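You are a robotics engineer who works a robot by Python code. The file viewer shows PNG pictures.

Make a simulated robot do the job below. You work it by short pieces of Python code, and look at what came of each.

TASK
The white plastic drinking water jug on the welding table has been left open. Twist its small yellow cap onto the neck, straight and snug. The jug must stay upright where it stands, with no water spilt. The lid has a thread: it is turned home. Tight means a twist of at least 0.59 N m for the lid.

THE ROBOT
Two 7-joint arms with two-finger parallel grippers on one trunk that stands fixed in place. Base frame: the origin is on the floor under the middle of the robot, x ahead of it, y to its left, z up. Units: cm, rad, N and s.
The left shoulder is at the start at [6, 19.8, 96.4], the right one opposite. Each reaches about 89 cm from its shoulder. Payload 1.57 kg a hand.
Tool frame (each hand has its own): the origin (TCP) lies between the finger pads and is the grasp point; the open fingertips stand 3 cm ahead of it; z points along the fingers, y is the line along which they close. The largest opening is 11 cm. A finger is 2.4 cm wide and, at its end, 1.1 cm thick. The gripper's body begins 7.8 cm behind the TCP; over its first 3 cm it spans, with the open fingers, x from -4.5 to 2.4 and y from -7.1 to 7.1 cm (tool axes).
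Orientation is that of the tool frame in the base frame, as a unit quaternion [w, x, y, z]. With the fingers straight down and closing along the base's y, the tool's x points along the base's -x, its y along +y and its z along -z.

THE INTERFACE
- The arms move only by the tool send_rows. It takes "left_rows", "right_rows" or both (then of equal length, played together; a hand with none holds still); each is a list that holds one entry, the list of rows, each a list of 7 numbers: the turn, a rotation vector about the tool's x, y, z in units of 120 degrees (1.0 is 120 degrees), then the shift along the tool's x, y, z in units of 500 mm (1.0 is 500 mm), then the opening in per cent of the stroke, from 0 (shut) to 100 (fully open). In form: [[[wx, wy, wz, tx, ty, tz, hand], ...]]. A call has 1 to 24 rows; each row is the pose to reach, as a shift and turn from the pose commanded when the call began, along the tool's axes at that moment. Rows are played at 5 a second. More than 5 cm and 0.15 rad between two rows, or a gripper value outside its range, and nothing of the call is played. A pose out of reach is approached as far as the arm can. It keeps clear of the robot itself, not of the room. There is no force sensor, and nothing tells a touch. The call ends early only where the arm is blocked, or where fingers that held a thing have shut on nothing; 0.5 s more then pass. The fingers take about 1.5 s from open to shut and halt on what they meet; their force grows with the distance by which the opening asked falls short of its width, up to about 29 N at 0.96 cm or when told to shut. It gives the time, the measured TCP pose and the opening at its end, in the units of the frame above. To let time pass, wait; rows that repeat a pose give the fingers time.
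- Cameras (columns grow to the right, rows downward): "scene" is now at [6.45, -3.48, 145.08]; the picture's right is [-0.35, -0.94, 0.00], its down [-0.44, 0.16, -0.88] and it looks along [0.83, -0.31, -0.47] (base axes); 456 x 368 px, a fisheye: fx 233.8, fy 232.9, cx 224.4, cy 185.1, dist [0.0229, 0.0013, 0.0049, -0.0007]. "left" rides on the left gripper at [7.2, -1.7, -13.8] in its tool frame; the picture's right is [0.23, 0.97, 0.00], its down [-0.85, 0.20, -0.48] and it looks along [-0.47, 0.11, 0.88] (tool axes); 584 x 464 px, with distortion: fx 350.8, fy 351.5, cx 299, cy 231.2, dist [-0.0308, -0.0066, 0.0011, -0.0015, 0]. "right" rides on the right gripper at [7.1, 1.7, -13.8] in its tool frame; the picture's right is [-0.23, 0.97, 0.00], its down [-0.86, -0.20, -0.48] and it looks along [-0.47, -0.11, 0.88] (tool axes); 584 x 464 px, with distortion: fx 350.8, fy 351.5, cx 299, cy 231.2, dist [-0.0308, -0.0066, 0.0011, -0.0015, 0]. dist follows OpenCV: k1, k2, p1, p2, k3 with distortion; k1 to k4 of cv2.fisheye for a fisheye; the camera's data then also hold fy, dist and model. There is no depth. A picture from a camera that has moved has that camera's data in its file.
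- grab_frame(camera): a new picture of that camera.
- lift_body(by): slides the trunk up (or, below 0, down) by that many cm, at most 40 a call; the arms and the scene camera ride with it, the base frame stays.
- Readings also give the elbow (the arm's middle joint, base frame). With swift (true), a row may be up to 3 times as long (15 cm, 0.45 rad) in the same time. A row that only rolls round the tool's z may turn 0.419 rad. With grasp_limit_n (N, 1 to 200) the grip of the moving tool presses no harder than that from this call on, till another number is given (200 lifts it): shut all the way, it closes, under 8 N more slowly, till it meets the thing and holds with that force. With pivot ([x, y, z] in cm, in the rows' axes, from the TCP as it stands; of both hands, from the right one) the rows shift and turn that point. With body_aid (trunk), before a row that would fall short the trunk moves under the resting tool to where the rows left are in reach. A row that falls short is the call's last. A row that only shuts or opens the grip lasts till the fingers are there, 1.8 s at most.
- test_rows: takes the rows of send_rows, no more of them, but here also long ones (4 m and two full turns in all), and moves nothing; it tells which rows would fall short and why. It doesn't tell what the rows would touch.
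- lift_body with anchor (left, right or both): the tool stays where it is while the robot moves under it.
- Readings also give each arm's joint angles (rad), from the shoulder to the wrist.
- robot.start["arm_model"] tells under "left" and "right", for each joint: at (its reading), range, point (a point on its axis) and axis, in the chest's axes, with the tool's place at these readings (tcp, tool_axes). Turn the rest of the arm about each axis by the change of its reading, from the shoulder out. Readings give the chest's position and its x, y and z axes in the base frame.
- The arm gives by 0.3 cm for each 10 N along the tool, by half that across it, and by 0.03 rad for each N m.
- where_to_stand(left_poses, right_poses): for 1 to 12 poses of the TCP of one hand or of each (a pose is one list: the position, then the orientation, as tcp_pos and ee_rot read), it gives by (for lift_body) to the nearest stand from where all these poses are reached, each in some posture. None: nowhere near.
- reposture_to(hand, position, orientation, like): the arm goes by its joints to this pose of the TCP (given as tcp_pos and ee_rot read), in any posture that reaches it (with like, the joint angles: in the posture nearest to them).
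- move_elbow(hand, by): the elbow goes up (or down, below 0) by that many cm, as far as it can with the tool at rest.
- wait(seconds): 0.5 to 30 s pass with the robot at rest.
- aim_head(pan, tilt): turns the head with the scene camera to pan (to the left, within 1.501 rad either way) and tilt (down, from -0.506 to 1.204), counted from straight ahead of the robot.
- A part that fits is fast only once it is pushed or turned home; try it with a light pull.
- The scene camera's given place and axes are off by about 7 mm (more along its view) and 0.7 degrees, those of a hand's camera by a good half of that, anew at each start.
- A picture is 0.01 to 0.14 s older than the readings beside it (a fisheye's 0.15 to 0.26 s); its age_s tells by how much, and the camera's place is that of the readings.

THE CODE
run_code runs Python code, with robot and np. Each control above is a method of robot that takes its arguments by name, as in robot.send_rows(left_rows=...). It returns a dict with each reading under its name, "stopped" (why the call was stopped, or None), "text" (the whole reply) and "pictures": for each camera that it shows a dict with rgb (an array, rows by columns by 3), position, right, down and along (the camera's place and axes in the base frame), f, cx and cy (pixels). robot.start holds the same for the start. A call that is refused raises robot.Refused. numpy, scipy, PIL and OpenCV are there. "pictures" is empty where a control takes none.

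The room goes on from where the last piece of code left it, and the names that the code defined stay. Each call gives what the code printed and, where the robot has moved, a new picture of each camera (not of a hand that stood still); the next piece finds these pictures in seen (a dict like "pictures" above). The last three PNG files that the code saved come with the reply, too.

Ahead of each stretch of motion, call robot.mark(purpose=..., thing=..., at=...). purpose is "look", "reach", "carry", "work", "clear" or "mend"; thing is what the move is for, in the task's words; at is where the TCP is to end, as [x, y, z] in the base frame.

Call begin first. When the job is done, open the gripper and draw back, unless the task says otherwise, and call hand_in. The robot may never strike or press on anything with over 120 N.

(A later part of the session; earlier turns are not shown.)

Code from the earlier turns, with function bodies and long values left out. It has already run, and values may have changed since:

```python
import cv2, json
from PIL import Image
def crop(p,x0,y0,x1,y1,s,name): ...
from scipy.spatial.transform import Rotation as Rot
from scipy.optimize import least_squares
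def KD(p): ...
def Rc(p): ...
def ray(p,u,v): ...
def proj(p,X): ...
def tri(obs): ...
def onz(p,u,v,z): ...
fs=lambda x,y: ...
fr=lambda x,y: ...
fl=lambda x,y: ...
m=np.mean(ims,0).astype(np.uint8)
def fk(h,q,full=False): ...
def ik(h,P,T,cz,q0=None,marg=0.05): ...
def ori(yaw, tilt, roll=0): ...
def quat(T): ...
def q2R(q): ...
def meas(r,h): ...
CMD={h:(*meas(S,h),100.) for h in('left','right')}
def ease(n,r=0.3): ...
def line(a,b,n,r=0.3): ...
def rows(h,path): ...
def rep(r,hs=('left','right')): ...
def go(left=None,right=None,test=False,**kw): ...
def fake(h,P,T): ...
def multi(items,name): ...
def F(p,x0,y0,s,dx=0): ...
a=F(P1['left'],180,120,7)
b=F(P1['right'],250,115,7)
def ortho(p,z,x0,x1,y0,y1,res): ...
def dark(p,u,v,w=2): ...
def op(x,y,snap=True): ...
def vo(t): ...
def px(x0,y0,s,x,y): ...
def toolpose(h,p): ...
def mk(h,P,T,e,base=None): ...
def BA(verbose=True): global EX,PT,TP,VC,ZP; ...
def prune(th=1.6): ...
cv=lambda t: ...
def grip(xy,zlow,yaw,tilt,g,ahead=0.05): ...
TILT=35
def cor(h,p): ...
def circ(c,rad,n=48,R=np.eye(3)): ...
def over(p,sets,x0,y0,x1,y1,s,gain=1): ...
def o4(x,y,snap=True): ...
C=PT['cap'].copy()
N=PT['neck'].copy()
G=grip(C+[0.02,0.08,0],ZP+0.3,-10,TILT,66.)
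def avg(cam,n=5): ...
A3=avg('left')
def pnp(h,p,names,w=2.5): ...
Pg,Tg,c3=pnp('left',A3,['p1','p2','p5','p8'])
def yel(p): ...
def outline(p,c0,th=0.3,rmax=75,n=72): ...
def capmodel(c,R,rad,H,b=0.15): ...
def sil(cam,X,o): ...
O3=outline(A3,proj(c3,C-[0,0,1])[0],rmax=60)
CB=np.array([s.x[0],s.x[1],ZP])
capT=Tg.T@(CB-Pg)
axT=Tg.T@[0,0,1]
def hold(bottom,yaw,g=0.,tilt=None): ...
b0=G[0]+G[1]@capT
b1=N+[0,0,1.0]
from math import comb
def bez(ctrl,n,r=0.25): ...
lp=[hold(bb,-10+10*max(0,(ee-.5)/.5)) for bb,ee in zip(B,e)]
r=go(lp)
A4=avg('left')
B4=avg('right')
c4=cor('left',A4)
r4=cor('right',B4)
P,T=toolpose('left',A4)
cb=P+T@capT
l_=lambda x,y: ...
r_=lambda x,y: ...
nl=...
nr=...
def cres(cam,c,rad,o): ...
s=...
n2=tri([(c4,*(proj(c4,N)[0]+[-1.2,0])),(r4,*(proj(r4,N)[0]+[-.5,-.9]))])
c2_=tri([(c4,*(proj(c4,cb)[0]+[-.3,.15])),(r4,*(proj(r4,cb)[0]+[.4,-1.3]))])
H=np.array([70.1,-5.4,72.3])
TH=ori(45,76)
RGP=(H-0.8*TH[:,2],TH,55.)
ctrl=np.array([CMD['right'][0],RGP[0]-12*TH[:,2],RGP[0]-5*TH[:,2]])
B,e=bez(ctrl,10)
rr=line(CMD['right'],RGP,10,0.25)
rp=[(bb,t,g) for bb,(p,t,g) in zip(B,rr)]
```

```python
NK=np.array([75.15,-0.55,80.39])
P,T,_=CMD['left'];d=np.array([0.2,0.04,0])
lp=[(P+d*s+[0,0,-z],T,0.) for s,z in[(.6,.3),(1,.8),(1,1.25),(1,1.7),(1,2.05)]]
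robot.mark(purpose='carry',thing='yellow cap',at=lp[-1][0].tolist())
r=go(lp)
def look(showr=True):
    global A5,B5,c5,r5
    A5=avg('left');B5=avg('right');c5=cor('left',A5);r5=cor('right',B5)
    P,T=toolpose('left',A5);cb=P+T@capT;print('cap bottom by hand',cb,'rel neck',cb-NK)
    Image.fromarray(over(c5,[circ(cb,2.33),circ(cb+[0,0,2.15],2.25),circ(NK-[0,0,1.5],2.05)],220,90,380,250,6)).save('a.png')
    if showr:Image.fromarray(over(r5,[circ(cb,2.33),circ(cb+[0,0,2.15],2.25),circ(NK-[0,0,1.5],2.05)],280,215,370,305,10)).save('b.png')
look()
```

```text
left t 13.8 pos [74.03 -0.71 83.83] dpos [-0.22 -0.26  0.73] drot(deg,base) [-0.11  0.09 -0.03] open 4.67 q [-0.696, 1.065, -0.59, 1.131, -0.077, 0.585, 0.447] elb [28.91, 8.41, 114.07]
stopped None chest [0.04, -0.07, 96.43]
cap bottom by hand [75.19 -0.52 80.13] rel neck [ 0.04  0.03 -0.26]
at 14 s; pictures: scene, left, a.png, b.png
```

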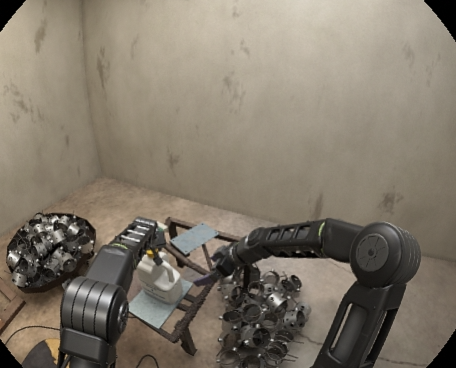

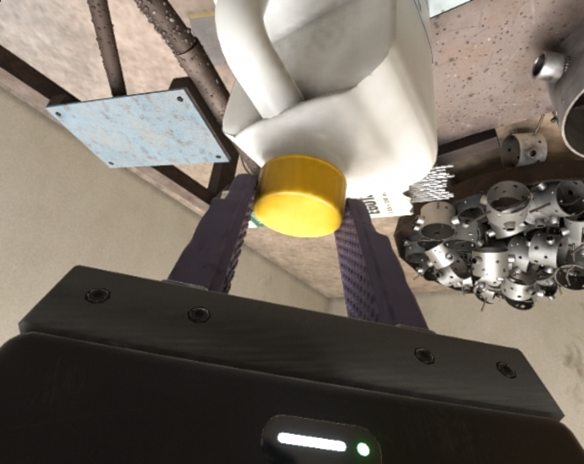

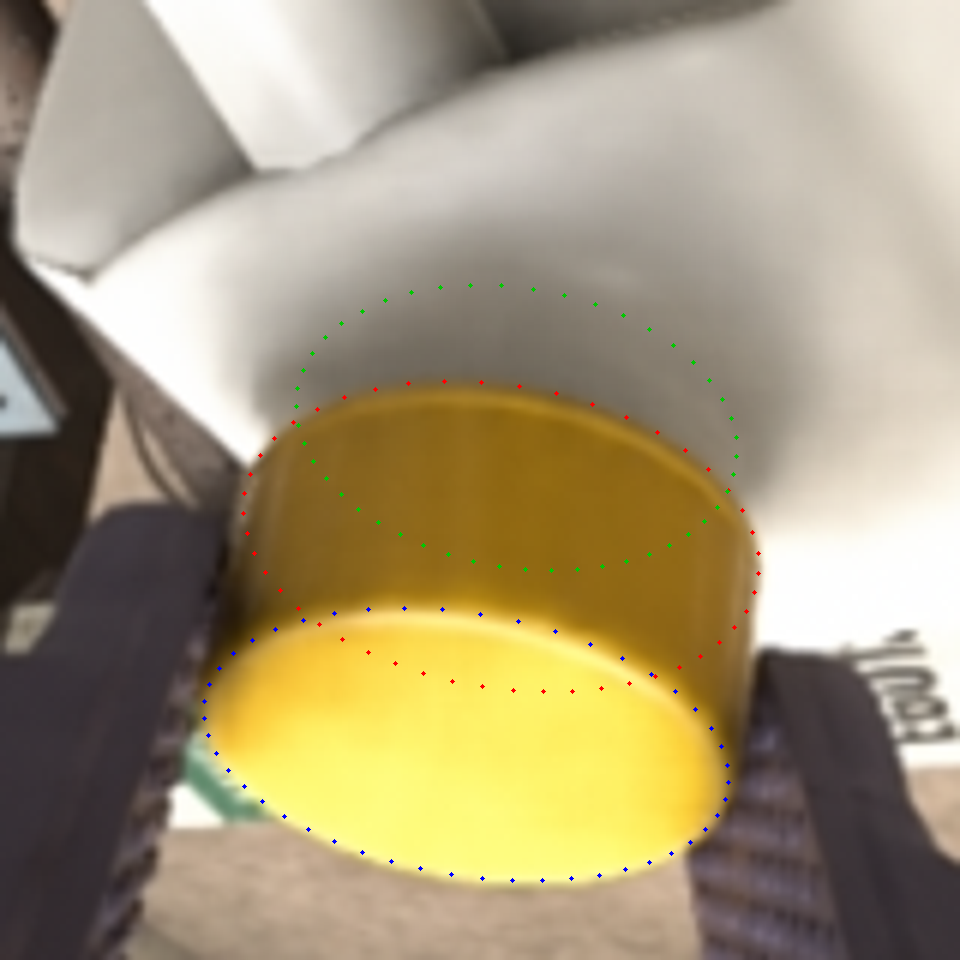

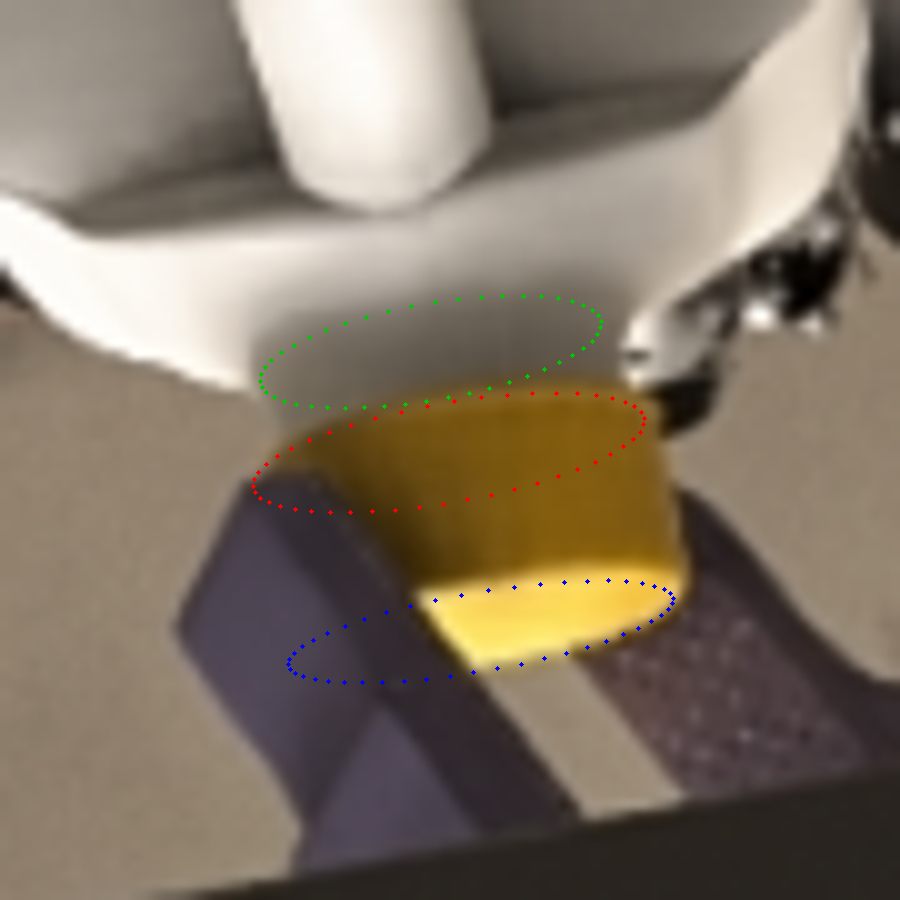

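```python
cbc=CMD['left'][0]+CMD['left'][1]@capT;print(cbc)
def arc(b0,b1,y0,y1,n,g=0.,r=0.25):
    return [hold(np.array(b0)+(np.array(b1)-b0)*s,y0+(y1-y0)*s,g) for s in ease(n,r)]
AX=np.array([75.2,-0.48])
lp=arc(cbc,[*AX,cbc[2]],0,-60,11)
t=go(lp,test=True)
B5a=B5;A5a=A5
if 'every row is in reach' in t['text']:
    robot.mark(purpose='work',thing='yellow cap',at=lp[-1][0].tolist())
    r=go(lp);look()
```

```text
[75.25 -0.47 79.43]
every row is in reach
left t 16.3 pos [74.6   0.29 83.91] dpos [-0.11 -0.1   0.81] drot(deg,base) [-0.31 -0.27  0.22] open 4.67 q [-0.073, 1.101, 0.199, 0.782, -0.033, 0.939, -0.949] elb [35.08, 21.01, 107.43]
stopped None chest [0.18, -0.09, 96.39]
cap bottom by hand [75.13 -0.65 80.21] rel neck [-0.02 -0.1  -0.18]
at 16 s; pictures: scene, left, a.png, b.png
```

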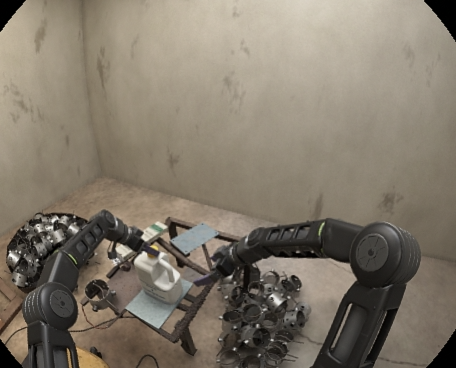

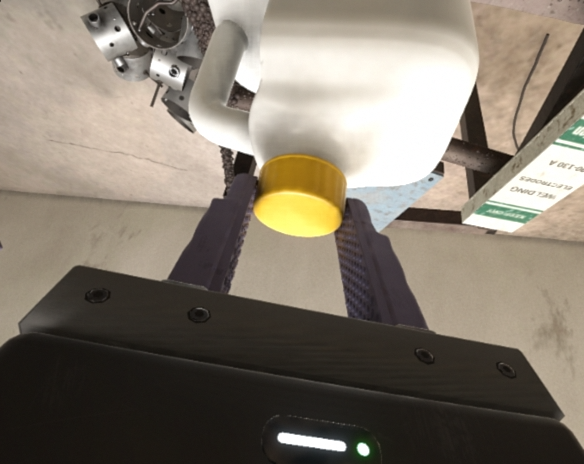

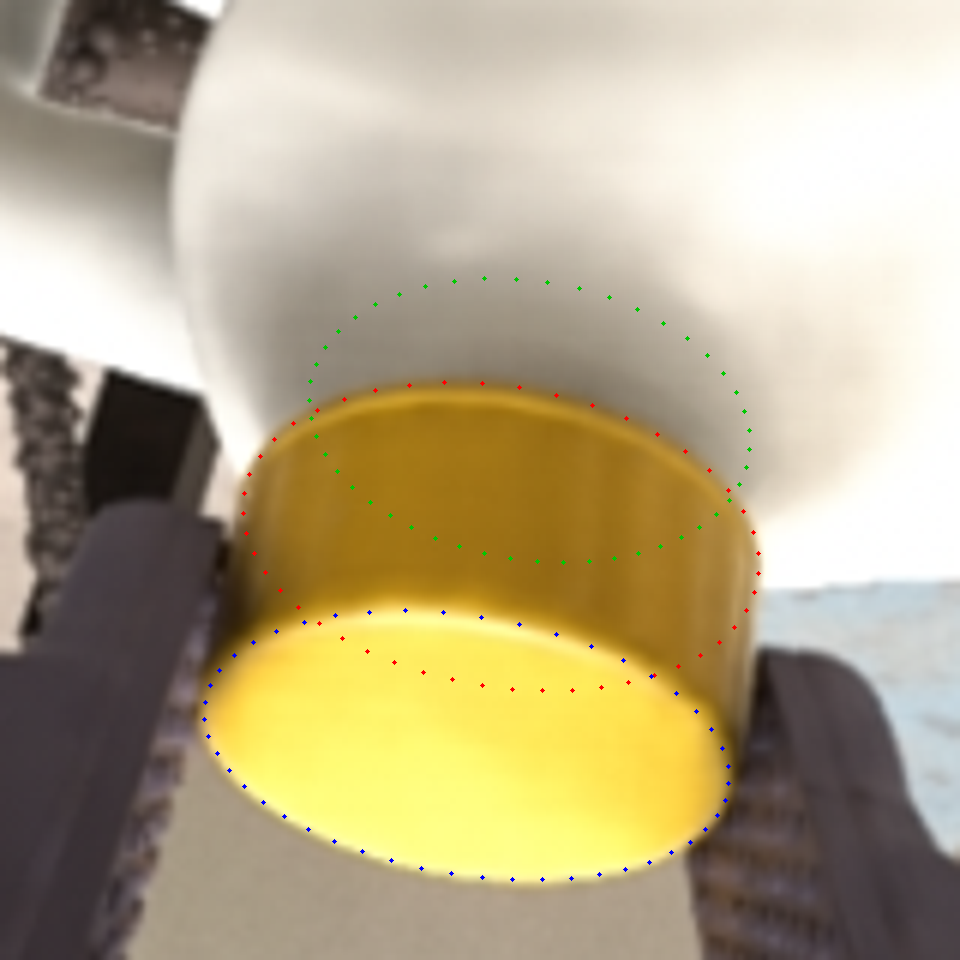

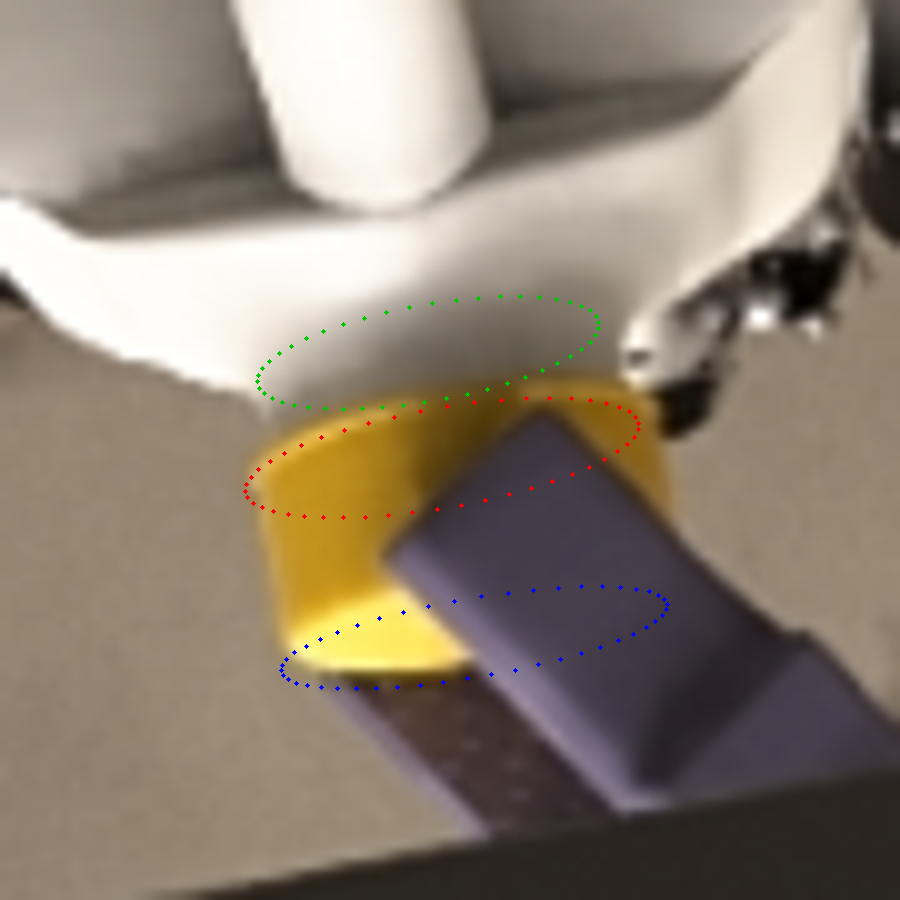

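```python
def shift(a,b,x0,y0,x1,y1):
    g=lambda p:cv2.GaussianBlur(cv2.cvtColor(p['rgb'],cv2.COLOR_RGB2GRAY).astype(np.float32),(0,0),.7)[y0:y1,x0:x1]
    W=np.eye(2,3,dtype=np.float32);cc,W=cv2.findTransformECC(g(a),g(b),W,cv2.MOTION_TRANSLATION);return W[:,2],cc
print('jug',shift(B4,B5a,265,120,360,240),shift(B4,B5,265,120,360,240),'plate',shift(B4,B5a,10,140,170,200),shift(B4,B5,10,140,170,200))
def edge(p,cols,v0,v1,th=0.33):
    y=yel(p);o=[]
    for u in cols:
        s=y[v0:v1,u];i=np.argmax(s>th);o.append(v0+i-1+(th-s[i-1])/(s[i]-s[i-1]))
    return np.array(o)
cols=range(310,345,3)
for p in(B4,B5a,B5):print(edge(p,cols,245,285))
multi([(B4,295,230,360,295,7),(B5a,295,230,360,295,7),(B5,295,230,360,295,7)],'a.png')
```

```text
jug (array([ 0.14, -0.7 ], dtype=float32), 0.9968628559232477) (array([-0.03, -0.61], dtype=float32), 0.9802962469126544) plate (array([ 0.21, -0.57], dtype=float32), 0.9988403782144993) (array([ 0.09, -0.57], dtype=float32), 0.9988890745657694)
[273.96 271.64 270.41 269.39 268.65 267.71 267.27 266.82 266.35 266.16
 266.1  266.16]
[258.24 256.74 255.62 254.68 253.81 253.18 252.76 252.4  252.21 252.21
 252.46 253.73]
[256.86 255.66 254.74 254.   253.51 253.08 252.64 252.22 251.87 251.89
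 252.18 253.65]
at 16 s; pictures: a.png
```

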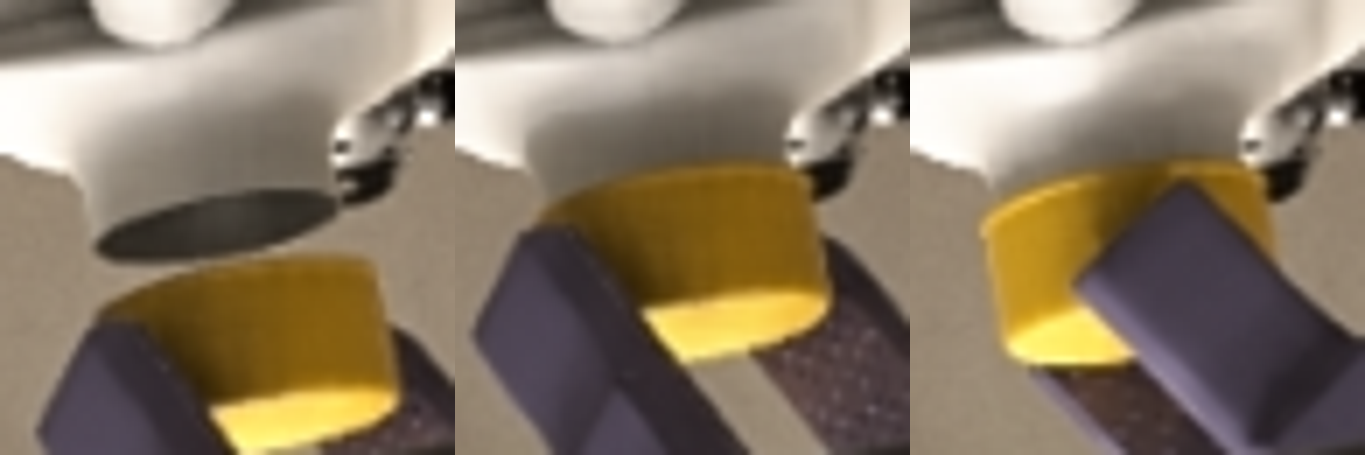

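```python
AS=[A5]
cv=lambda t:(VC[vo(t)[0]],t[1],t[2])
H=tri([cv(a(178,350)),cv(b(385,380))])[0];print(H);H[2]=72.3
RGP=(H-0.8*TH[:,2],TH,50.)
ctrl=np.array([CMD['right'][0],RGP[0]-12*TH[:,2],RGP[0]-2.5*TH[:,2]])
B,e=bez(ctrl,14);rr=line(CMD['right'],RGP,11,0.25);rr+=[rr[-1]]*3
rp=[CMD['right']]+[(bb,t,g) for bb,(p,t,g) in zip(B,rr)]
P,T,_=CMD['left'];e=ease(14,0.2)
lp=[(P,T,60.)]+[hold([*AX,79.43+0.32*min(1,4*s)],-60+90*s,60.) for s in e]
t=go(lp,rp,test=True)
if 'every row is in reach' in t['text']:
    robot.mark(purpose='reach',thing='handle of the water jug (right hand) and yellow cap (left hand)',at=RGP[0].tolist())
    r=go(lp,rp);look(False)
```

```text
[70.13 -5.36 71.73]
every row is in reach
left t 21.1 pos [74.25 -1.08 83.52] dpos [-0.08 -0.11  0.11] drot(deg,base) [ 0.31  0.01 -0.12] open 6.64 q [-0.731, 1.347, -0.784, 0.714, -0.077, 1.002, 1.037] elb [30.67, 3.91, 107.06]
right t 21.1 pos [67.89 -7.67 73.39] dpos [ 0.03 -0.04  0.29] drot(deg,base) [-0.09  0.04  0.17] open 5.62 q [1.007, 1.463, 1.068, 1.679, 0.525, 0.059, -2.34] elb [25.11, -43.15, 89.61]
stopped None chest [0.34, -0.09, 96.32]
cap bottom by hand [75.21 -0.32 79.88] rel neck [ 0.06  0.23 -0.51]
at 21 s; pictures: scene, right, left, a.png
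```

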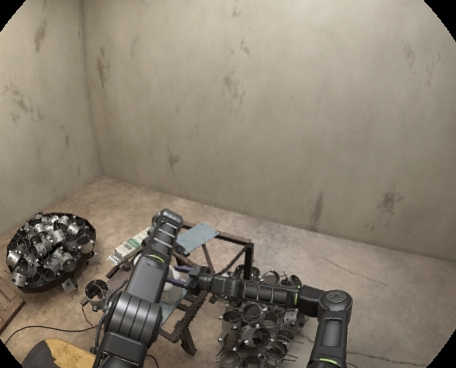

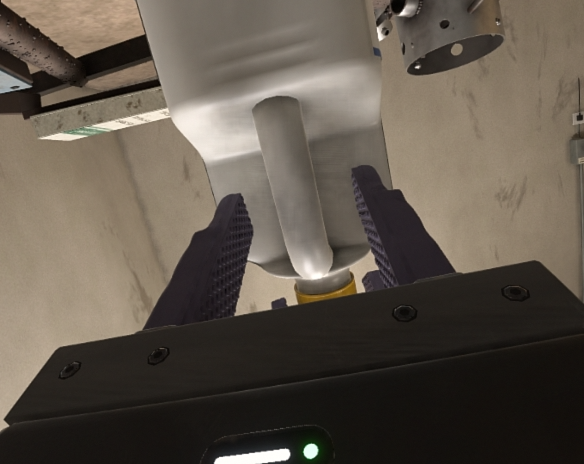

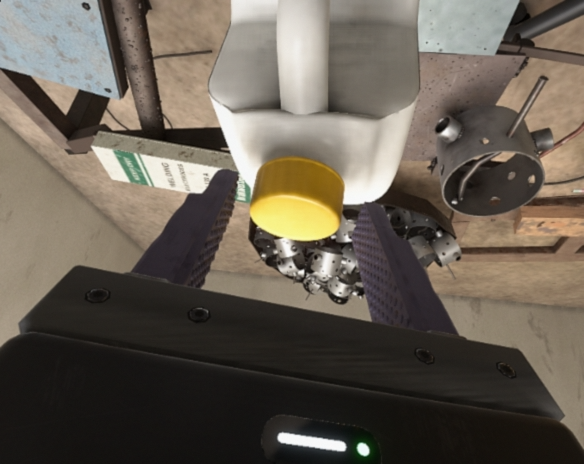

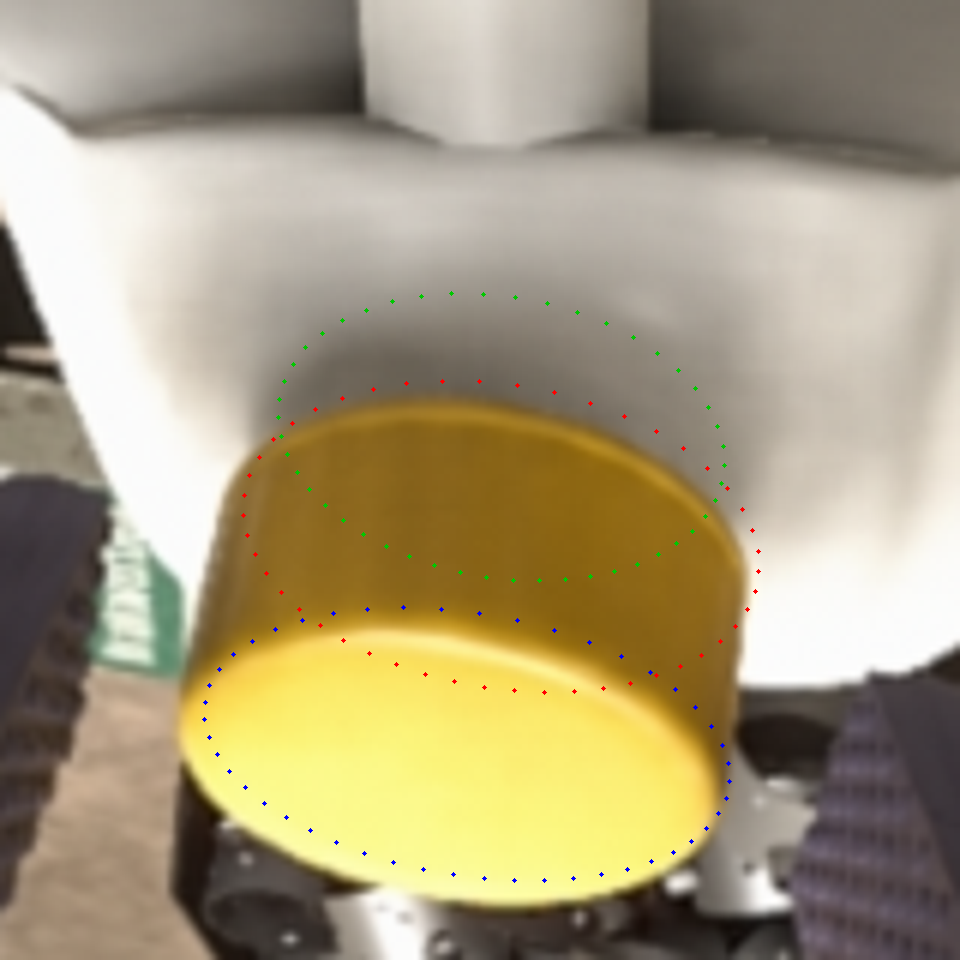

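```python
P,T=toolpose('right',B5);print('handle in tool',T.T@(H-P))
side=T[:,1]
hp=np.array([[H[0],H[1],z] for z in np.arange(68,76,.5)])
tips=np.array([P+T@np.array([x,y,3]) for x in(1.16,-1.16) for y in(-2.9,0,2.9)])
Image.fromarray(over(r5,[hp+1.15*side,hp-1.15*side,tips,circ([*NK[:2],80.0],2.35)],200,80,400,320,5)).save('a.png')
```

```text
handle in tool [ 0.06 -0.09  3.38]
at 21 s; pictures: a.png
```

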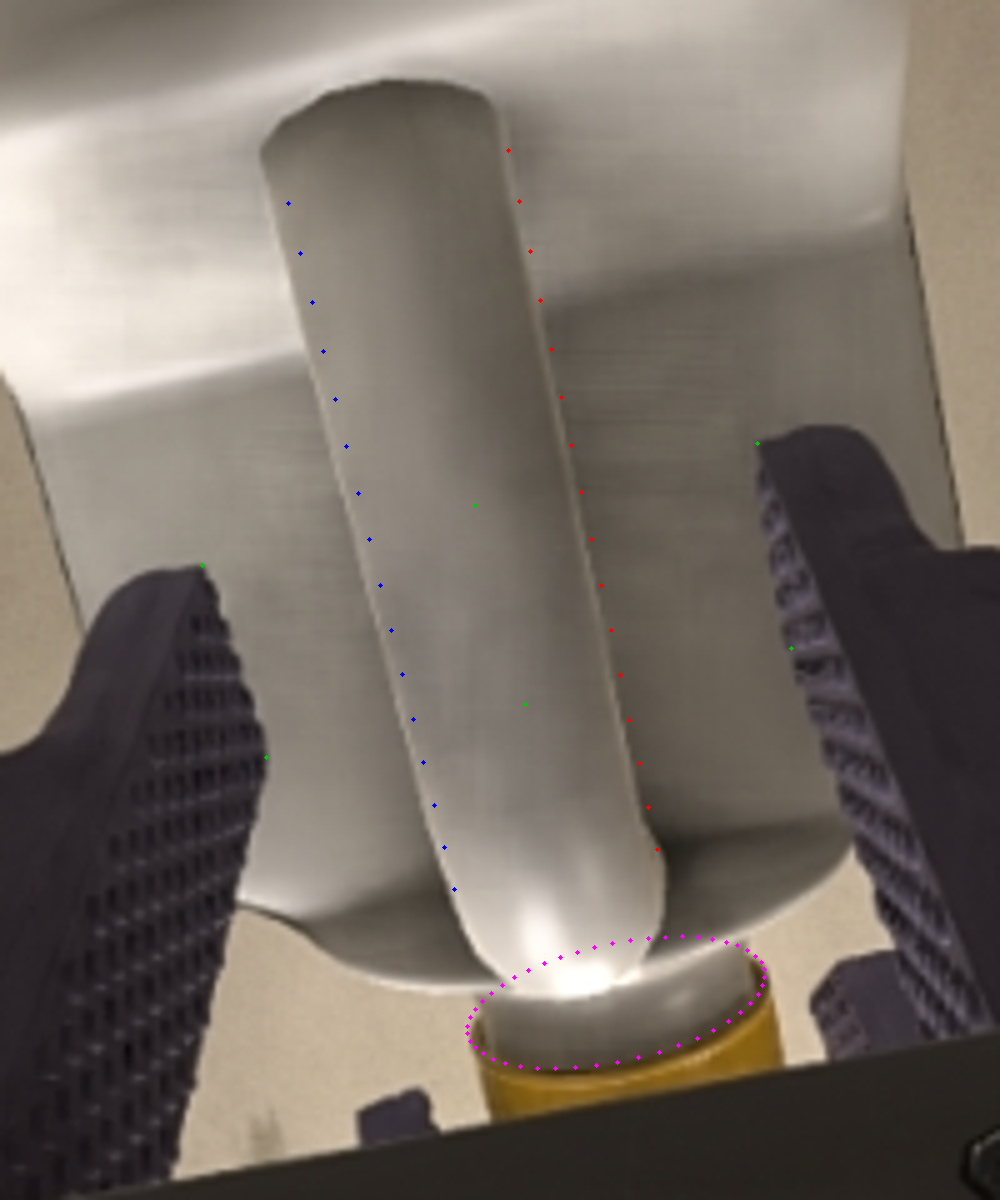

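```python
BS=[B5];AO=[A5]
RG2=(RGP[0]+TH@np.array([0,-0.18,0.2]),TH,42.)
rp=line(CMD['right'],RG2,4)+[(RG2[0],TH,0.)]
AX30=np.array([75.17,-0.58]);AX60=np.array([75.2,-0.48])
l0=hold([*AX30,79.8],30,56.)
lp=line(CMD['left'],l0,4)+[(l0[0],l0[1],0.)]
robot.mark(purpose='reach',thing='handle of the water jug (right hand) and yellow cap (left hand)',at=RG2[0].tolist())
r=go(lp,rp);look(False);BS.append(B5)
if 1.5<r['right_opening']<3 and 4.3<r['left_opening']<4.9:
    lp=arc([*AX30,79.8],[*AX60,79.6],30,-60,14,0.,0.2)
    robot.mark(purpose='work',thing='yellow cap',at=lp[-1][0].tolist())
    r=go(lp);look(False);BS.append(B5);AS.append(A5)
multi([(p,280,255,380,320,6) for p in BS[-2:]],'b.png')
```

```text
left t 23.7 pos [74.28 -1.1  83.67] dpos [-0.02 -0.03  0.21] drot(deg,base) [ 0.2  -0.28  0.07] open 4.65 q [-0.733, 1.349, -0.785, 0.712, -0.079, 1.004, 1.044] elb [30.3, 3.88, 106.67]
right t 23.7 pos [69.88 -6.01 72.43] dpos [ 0.04 -0.11 -0.02] drot(deg,base) [ 0.04 -0.08  0.09] open 2.41 q [0.927, 1.504, 1.059, 1.58, 0.517, 0.072, -2.33] elb [26.87, -41.36, 88.79]
stopped None chest [0.36, -0.1, 96.32]
cap bottom by hand [75.2  -0.47 79.96] rel neck [ 0.05  0.08 -0.43]
left t 26.8 pos [74.7   0.41 83.49] dpos [-0.01  0.02  0.23] drot(deg,base) [-0.33 -0.21 -0.12] open 4.65 q [-0.058, 1.103, 0.227, 0.787, -0.059, 0.939, -0.948] elb [34.89, 21.41, 107.06]
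stopped None chest [0.27, -0.0, 96.41]
cap bottom by hand [75.26 -0.43 79.8 ] rel neck [ 0.11  0.12 -0.59]
at 27 s; pictures: scene, right, left, a.png, b.png
```

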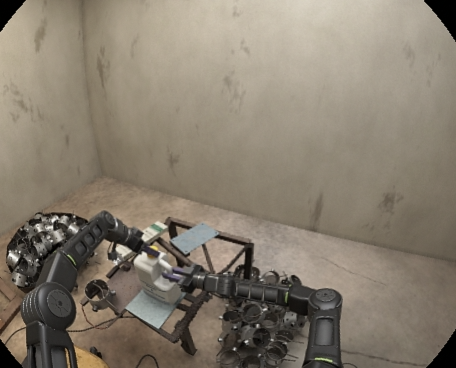

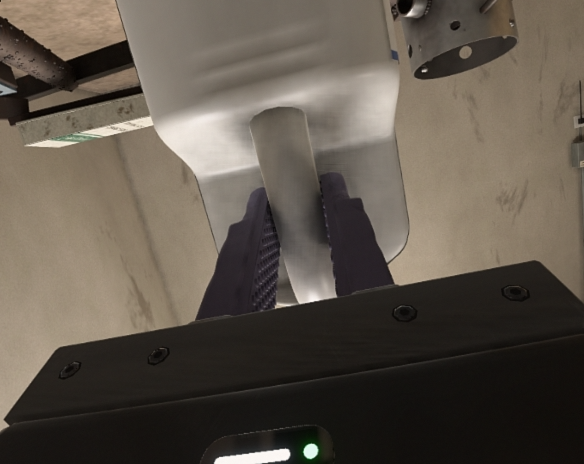

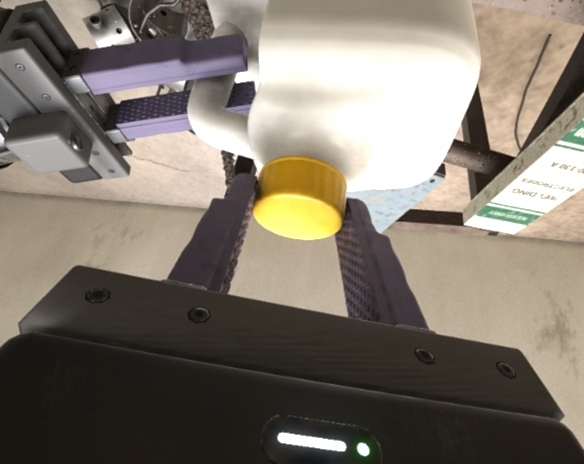

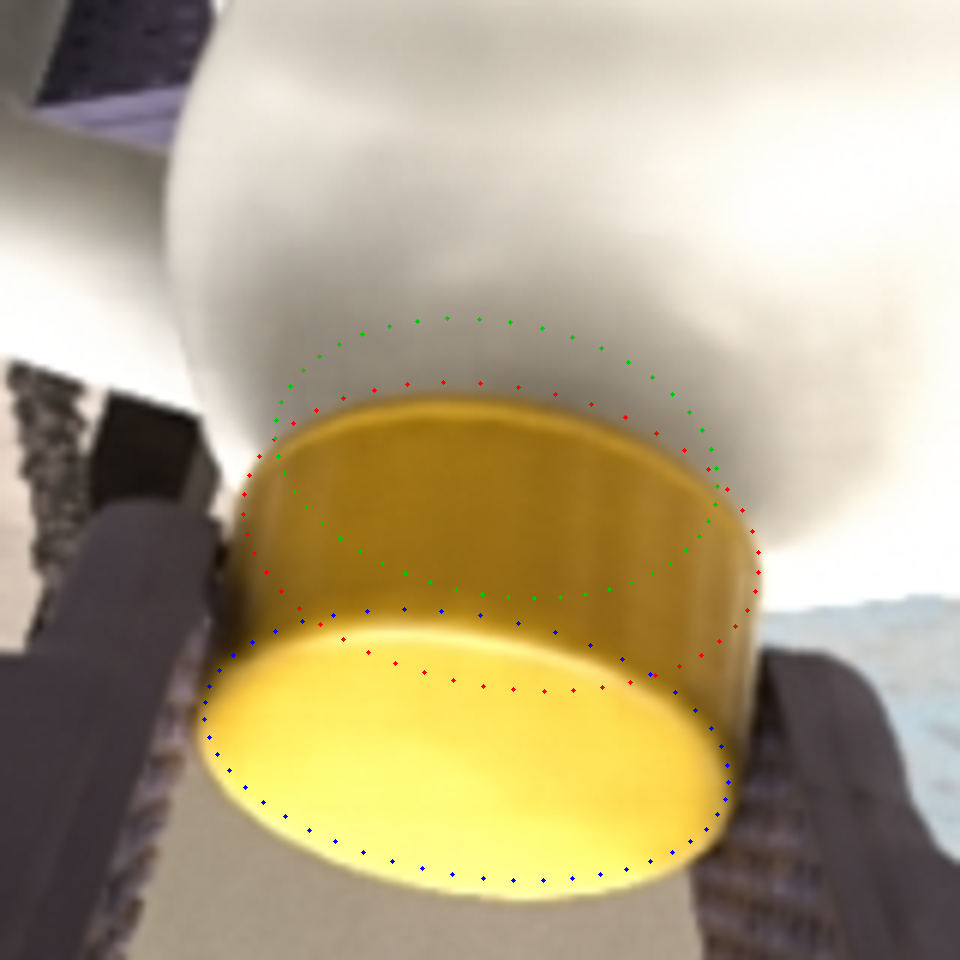

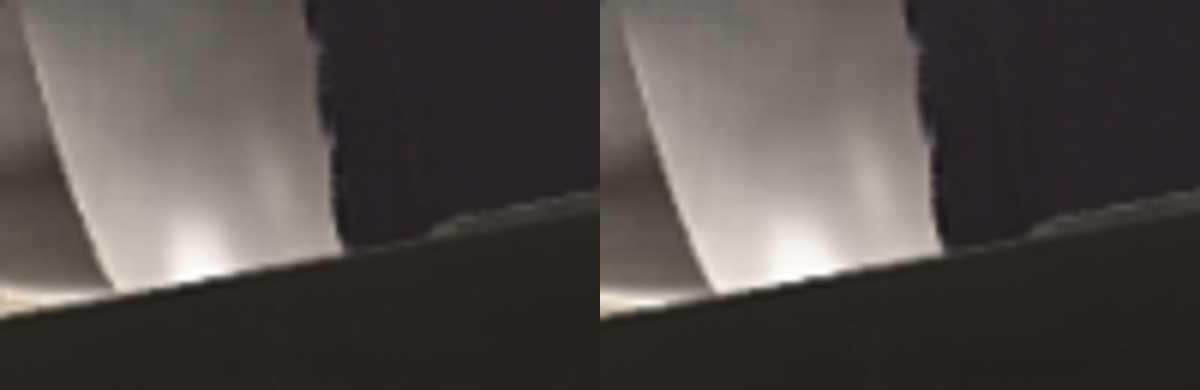

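```python
def regrip(z,y0=-60,y1=30):
    P,T,_=CMD['left'];b0=P+T@capT;n=int(np.ceil((y1-y0)/6.6))
    b1=np.r_[AX60+(AX30-AX60)*(y1+60)/90,z]
    p=[(P,T,58.)]+arc(b0,b1,y0,y1,n,58.,0.2);return p+[(p[-1][0],p[-1][1],0.)]
def stroke(y0,y1,dz,n):
    P,T,_=CMD['left'];b0=P+T@capT
    return arc(b0,np.r_[AX60+(AX30-AX60)*(y1+60)/90,b0[2]-dz],y0,y1,n,0.,0.2)
AX60=np.array([75.18,-0.52])
lp=regrip(79.66)
robot.mark(purpose='reach',thing='yellow cap',at=lp[-1][0].tolist())
r=go(lp);AO.append(avg('left'))
assert r['stopped'] is None and 4.3<r['left_opening']<4.9
lp=stroke(30,-60,0.17,14)
robot.mark(purpose='work',thing='yellow cap',at=lp[-1][0].tolist())
r=go(lp);rep(r,['right']);look(False);BS.append(B5);AS.append(A5)
def cmp(i,j):
    for n,bx in dict(cap=(262,190,340,245),jug=(380,150,460,200),box=(460,130,580,240),floor=(20,185,130,225)).items():
        try:print(n,shift(AS[i],AS[j],*bx))
        except Exception as ex:print(n,'fail')
cmp(0,1);cmp(1,2)
```

```text
left t 32.3 pos [74.21 -1.07 83.52] dpos [-0.09 -0.    0.2 ] drot(deg,base) [ 0.03  0.09 -0.1 ] open 4.69 q [-0.735, 1.356, -0.805, 0.707, -0.049, 1.009, 1.031] elb [30.53, 3.98, 106.77]
stopped None chest [0.36, -0.1, 96.36]
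left t 35.4 pos [74.69  0.39 83.53] dpos [-0.    0.04  0.38] drot(deg,base) [ 0.11 -0.18 -0.11] open 4.69 q [-0.07, 1.101, 0.202, 0.789, -0.044, 0.935, -0.949] elb [34.83, 21.14, 107.31]
stopped None chest [0.27, -0.12, 96.36]
right t 35.4 pos [69.9  -5.78 72.57] dpos [0.06 0.12 0.12] drot(deg,base) [-0.46  0.51  0.19] open 2.41 q [0.92, 1.491, 1.052, 1.583, 0.522, 0.065, -2.32] elb [27.18, -41.49, 89.33]
stopped None chest [0.27, -0.12, 96.36]
cap bottom by hand [75.21 -0.51 79.57] rel neck [ 0.06  0.04 -0.82]
cap (array([0.  , 2.99], dtype=float32), 0.9950259119657775)
jug (array([1.67, 2.06], dtype=float32), 0.99306334167719)
box (array([1.84, 1.6 ], dtype=float32), 0.9986406503327303)
floor (array([1.94, 0.97], dtype=float32), 0.9939726542443644)
cap (array([-0.12,  0.62], dtype=float32), 0.9975354872335055)
jug (array([-1.26,  1.56], dtype=float32), 0.9807047191794258)
box (array([-1.97,  1.  ], dtype=float32), 0.9987610416907337)
floor (array([-1.33,  2.44], dtype=float32), 0.981132308589739)
at 35 s; pictures: scene, a.png
```

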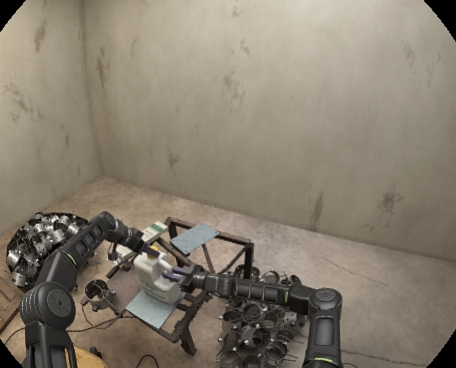

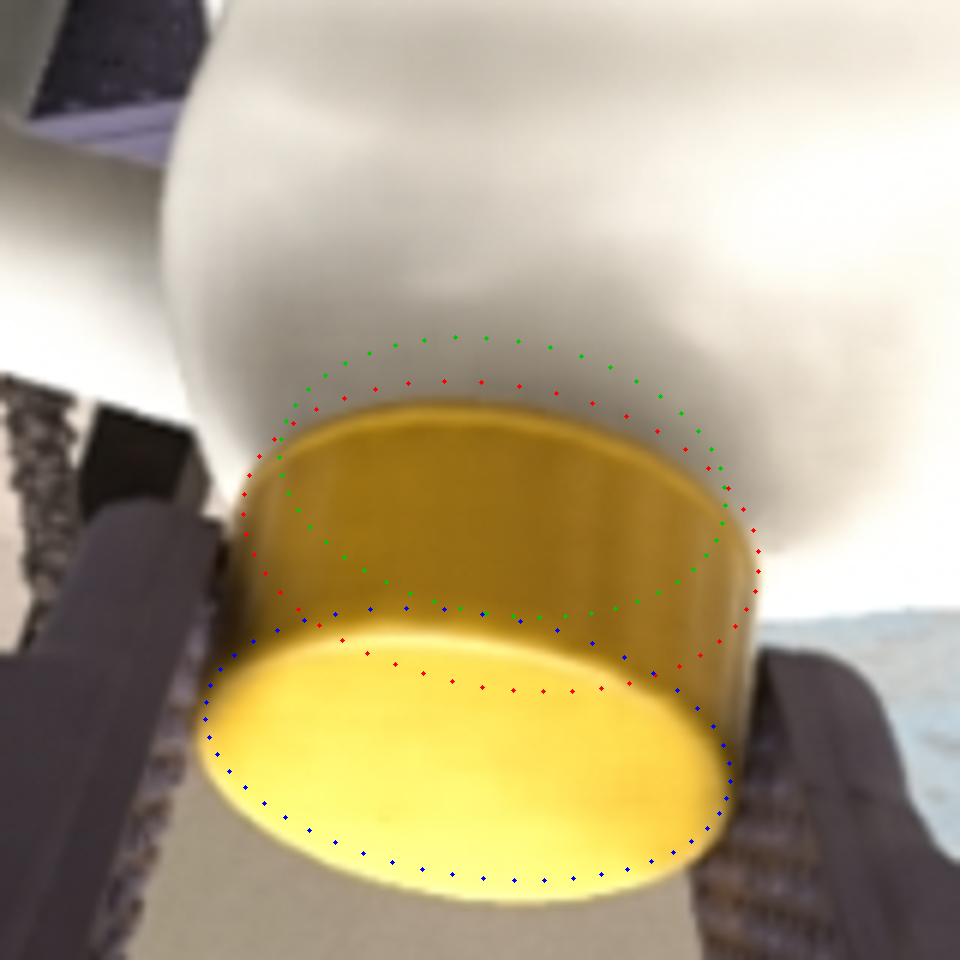

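```python
lp=regrip(79.62)
robot.mark(purpose='reach',thing='yellow cap',at=lp[-1][0].tolist())
r=go(lp);AO.append(avg('left'))
assert r['stopped'] is None and 4.3<r['left_opening']<4.9
lp=stroke(30,-60,0.14,14)
robot.mark(purpose='work',thing='yellow cap',at=lp[-1][0].tolist())
r=go(lp);rep(r,['right']);look(False);BS.append(B5);AS.append(A5)
cmp(2,3)
Image.fromarray(np.hstack([A5['rgb'],B5['rgb']])).save('b.png')
```

```text
left t 40.5 pos [74.24 -1.07 83.53] dpos [-0.06 -0.    0.25] drot(deg,base) [-0.01  0.08  0.  ] open 4.69 q [-0.726, 1.354, -0.78, 0.698, -0.077, 1.014, 1.042] elb [30.45, 4.2, 106.58]
stopped None chest [0.25, -0.14, 96.39]
left t 43.6 pos [74.78  0.13 83.53] dpos [ 0.09 -0.22  0.39] drot(deg,base) [-0.22 -0.17  1.88] open 4.61 q [-0.068, 1.089, 0.215, 0.819, -0.063, 0.902, -0.906] elb [34.93, 21.24, 107.8]
stopped None chest [0.36, -0.08, 96.39]
right t 43.6 pos [69.79 -5.43 72.5 ] dpos [-0.05  0.47  0.05] drot(deg,base) [-0.02 -0.05 -0.3 ] open 2.41 q [0.932, 1.524, 1.077, 1.597, 0.508, 0.04, -2.339] elb [26.83, -41.45, 88.36]
stopped None chest [0.36, -0.08, 96.39]
cap bottom by hand [75.46 -0.84 79.7 ] rel neck [ 0.31 -0.29 -0.69]
cap (array([-4.4 , 13.02], dtype=float32), 0.95288233385171)
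jug (array([-5.09,  0.63], dtype=float32), 0.9055279945396076)
box (array([-6.42,  1.9 ], dtype=float32), 0.9824706802389546)
floor (array([ 7.07, -6.26], dtype=float32), 0.8087209300473687)
at 44 s; pictures: scene, right, a.png, b.png
```

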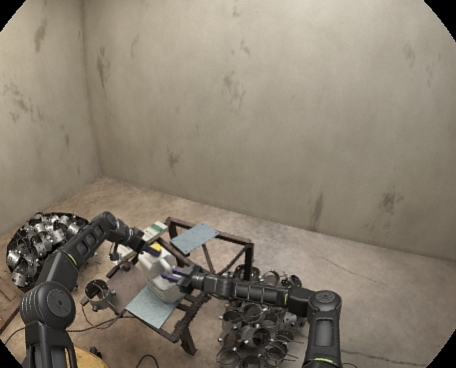

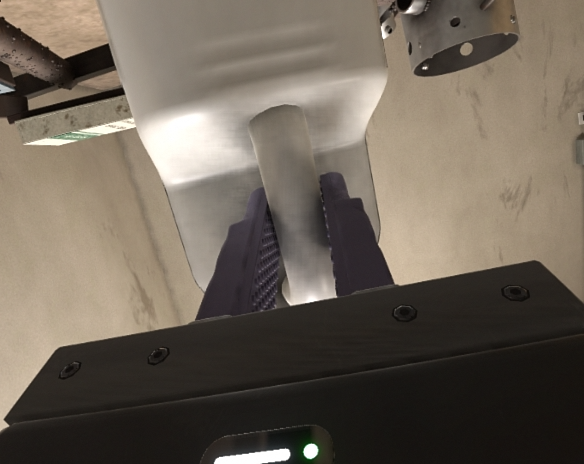

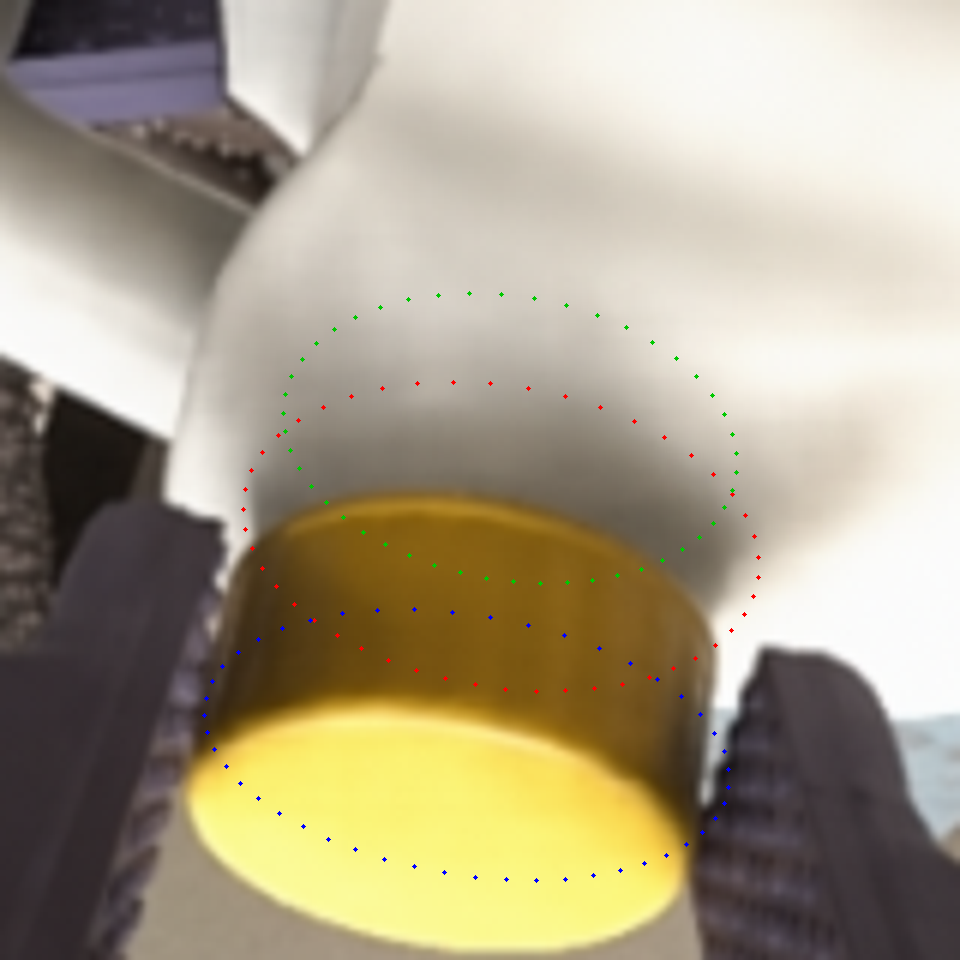

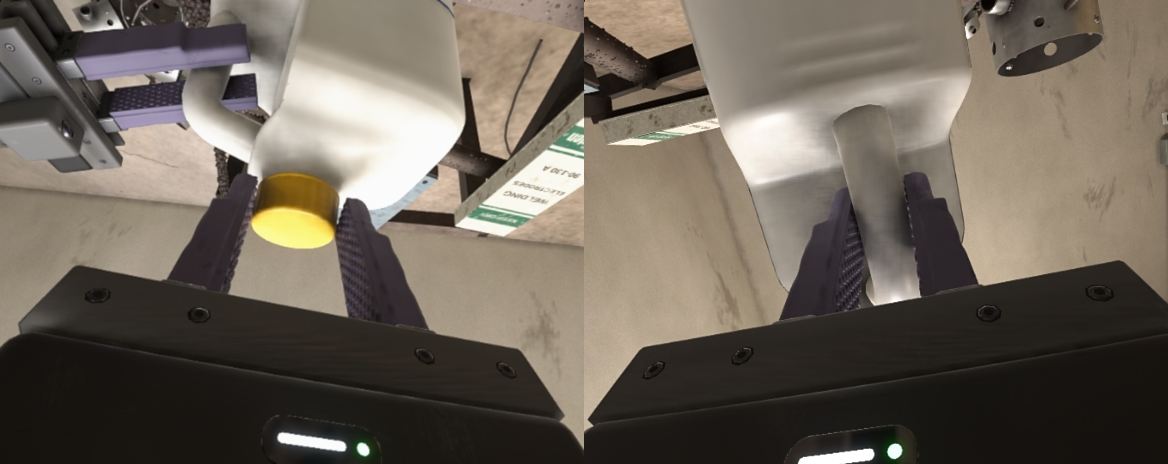

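```python
def fitcap(p,cam,c0,free=False):
    O=outline(p,proj(cam,np.array(c0)+[0,0,1])[0],rmax=62)
    def f(x):
        R=Rot.from_rotvec([x[3],x[4],0]).as_matrix()
        return np.r_[sil(cam,capmodel(c0+x[:3],R,2.32,2.2),O),x[3:]/(0.2 if free else 0.001)]
    def J(x):
        return np.array([(f(x+h)-f(x-h))/(2*h.sum()) for h in np.diag([.02,.02,.02,.005,.005])]).T
    s=least_squares(f,np.zeros(5),J,loss='soft_l1',f_scale=.5)
    print('cap bottom',c0+s.x[:3],'tilt',np.degrees(s.x[3:]),'res',np.median(abs(s.fun)));return c0+s.x[:3]
for p in AS[:3]:fitcap(p,cor('left',p),np.array([75.15,-.55,80]))
CN=fitcap(A5,c5,np.array([76,-2.2,79.8]));fitcap(A5,c5,np.array([76,-2.2,79.8]),True);fitcap(AS[2],cor('left',AS[2]),np.array([75.15,-.55,80]),True)
SC=avg('scene',6)
multi([(m,115,230,205,330,7),(SC,115,230,205,330,7)],'a.png')
Image.fromarray(np.hstack([BS[-2]['rgb'],BS[-1]['rgb']])).save('b.png')
```

```text
cap bottom [75.34 -0.97 79.85] tilt [0.01 0.01] res 0.33315850669767355
cap bottom [75.47 -0.74 79.59] tilt [0.01 0.01] res 0.566774637631019
cap bottom [75.45 -0.88 79.38] tilt [0.01 0.01] res 0.6075459902763592
cap bottom [77.12 -3.23 78.6 ] tilt [0.02 0.01] res 1.0469961028626424
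cap bottom [76.75 -2.7  78.81] tilt [7.66 4.48] res 0.662403297431476
cap bottom [75.28 -0.66 79.45] tilt [3.55 2.8 ] res 1.1361866828555927
at 44 s; pictures: a.png, b.png
```

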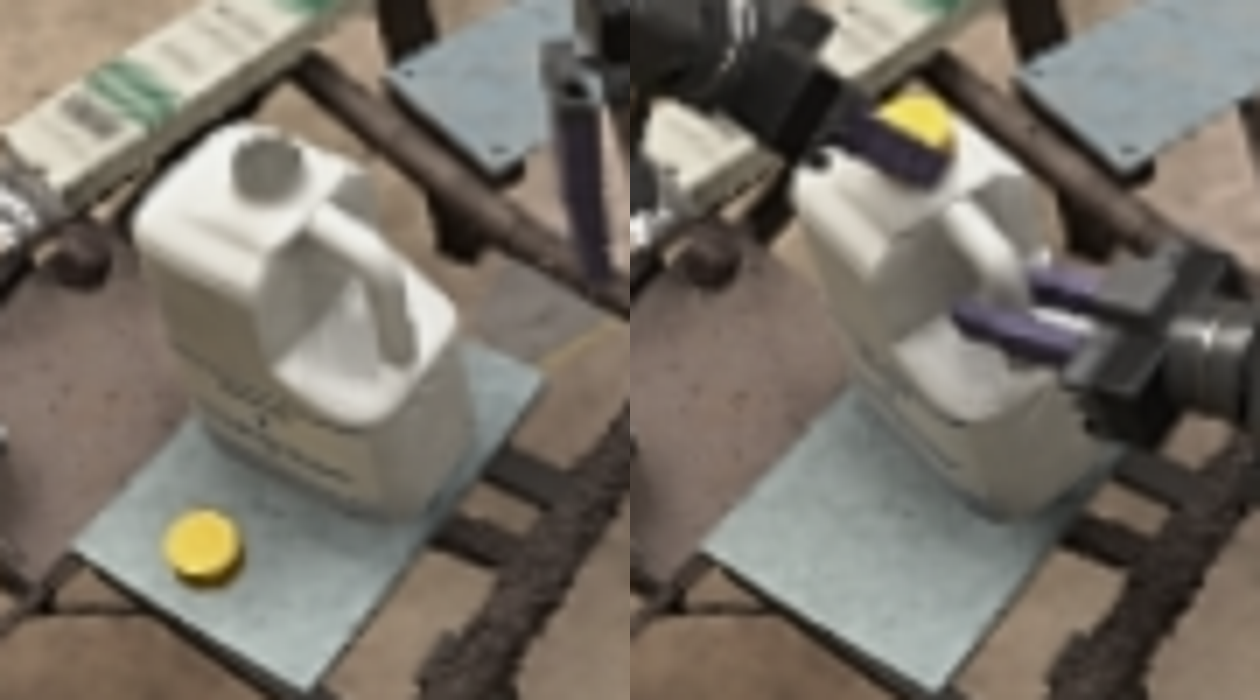

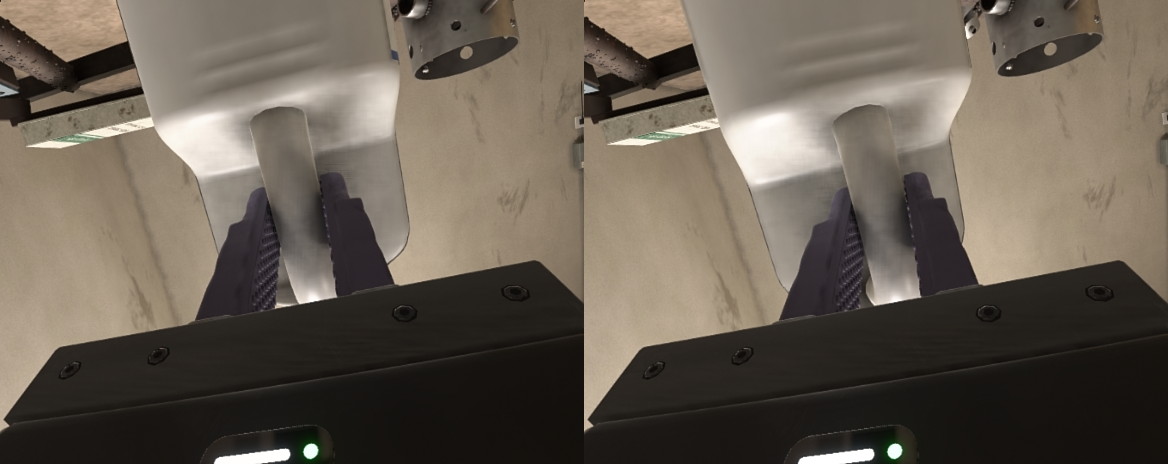

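```python
multi([(BS[-2],130,40,430,320,3)],'a.png');multi([(BS[-1],110,40,410,320,3)],'b.png')
ims=[]
for d in (1.0,1.4,1.8):
    P,T=toolpose('left',A5);cb=P+T@capT;f=np.array([np.cos(np.radians(-58)),np.sin(np.radians(-58)),0]);c=cb+f*d;c[2]=79.75;print(c)
    ims.append(over(c5,[circ(c,2.33),circ(c+[0,0,2.15],2.25)],240,160,350,260,5))
Image.fromarray(np.hstack(ims)).save('c.png')
```

```text
[75.99 -1.69 79.75]
[76.2  -2.03 79.75]
[76.41 -2.37 79.75]
at 44 s; pictures: a.png, b.png, c.png
```

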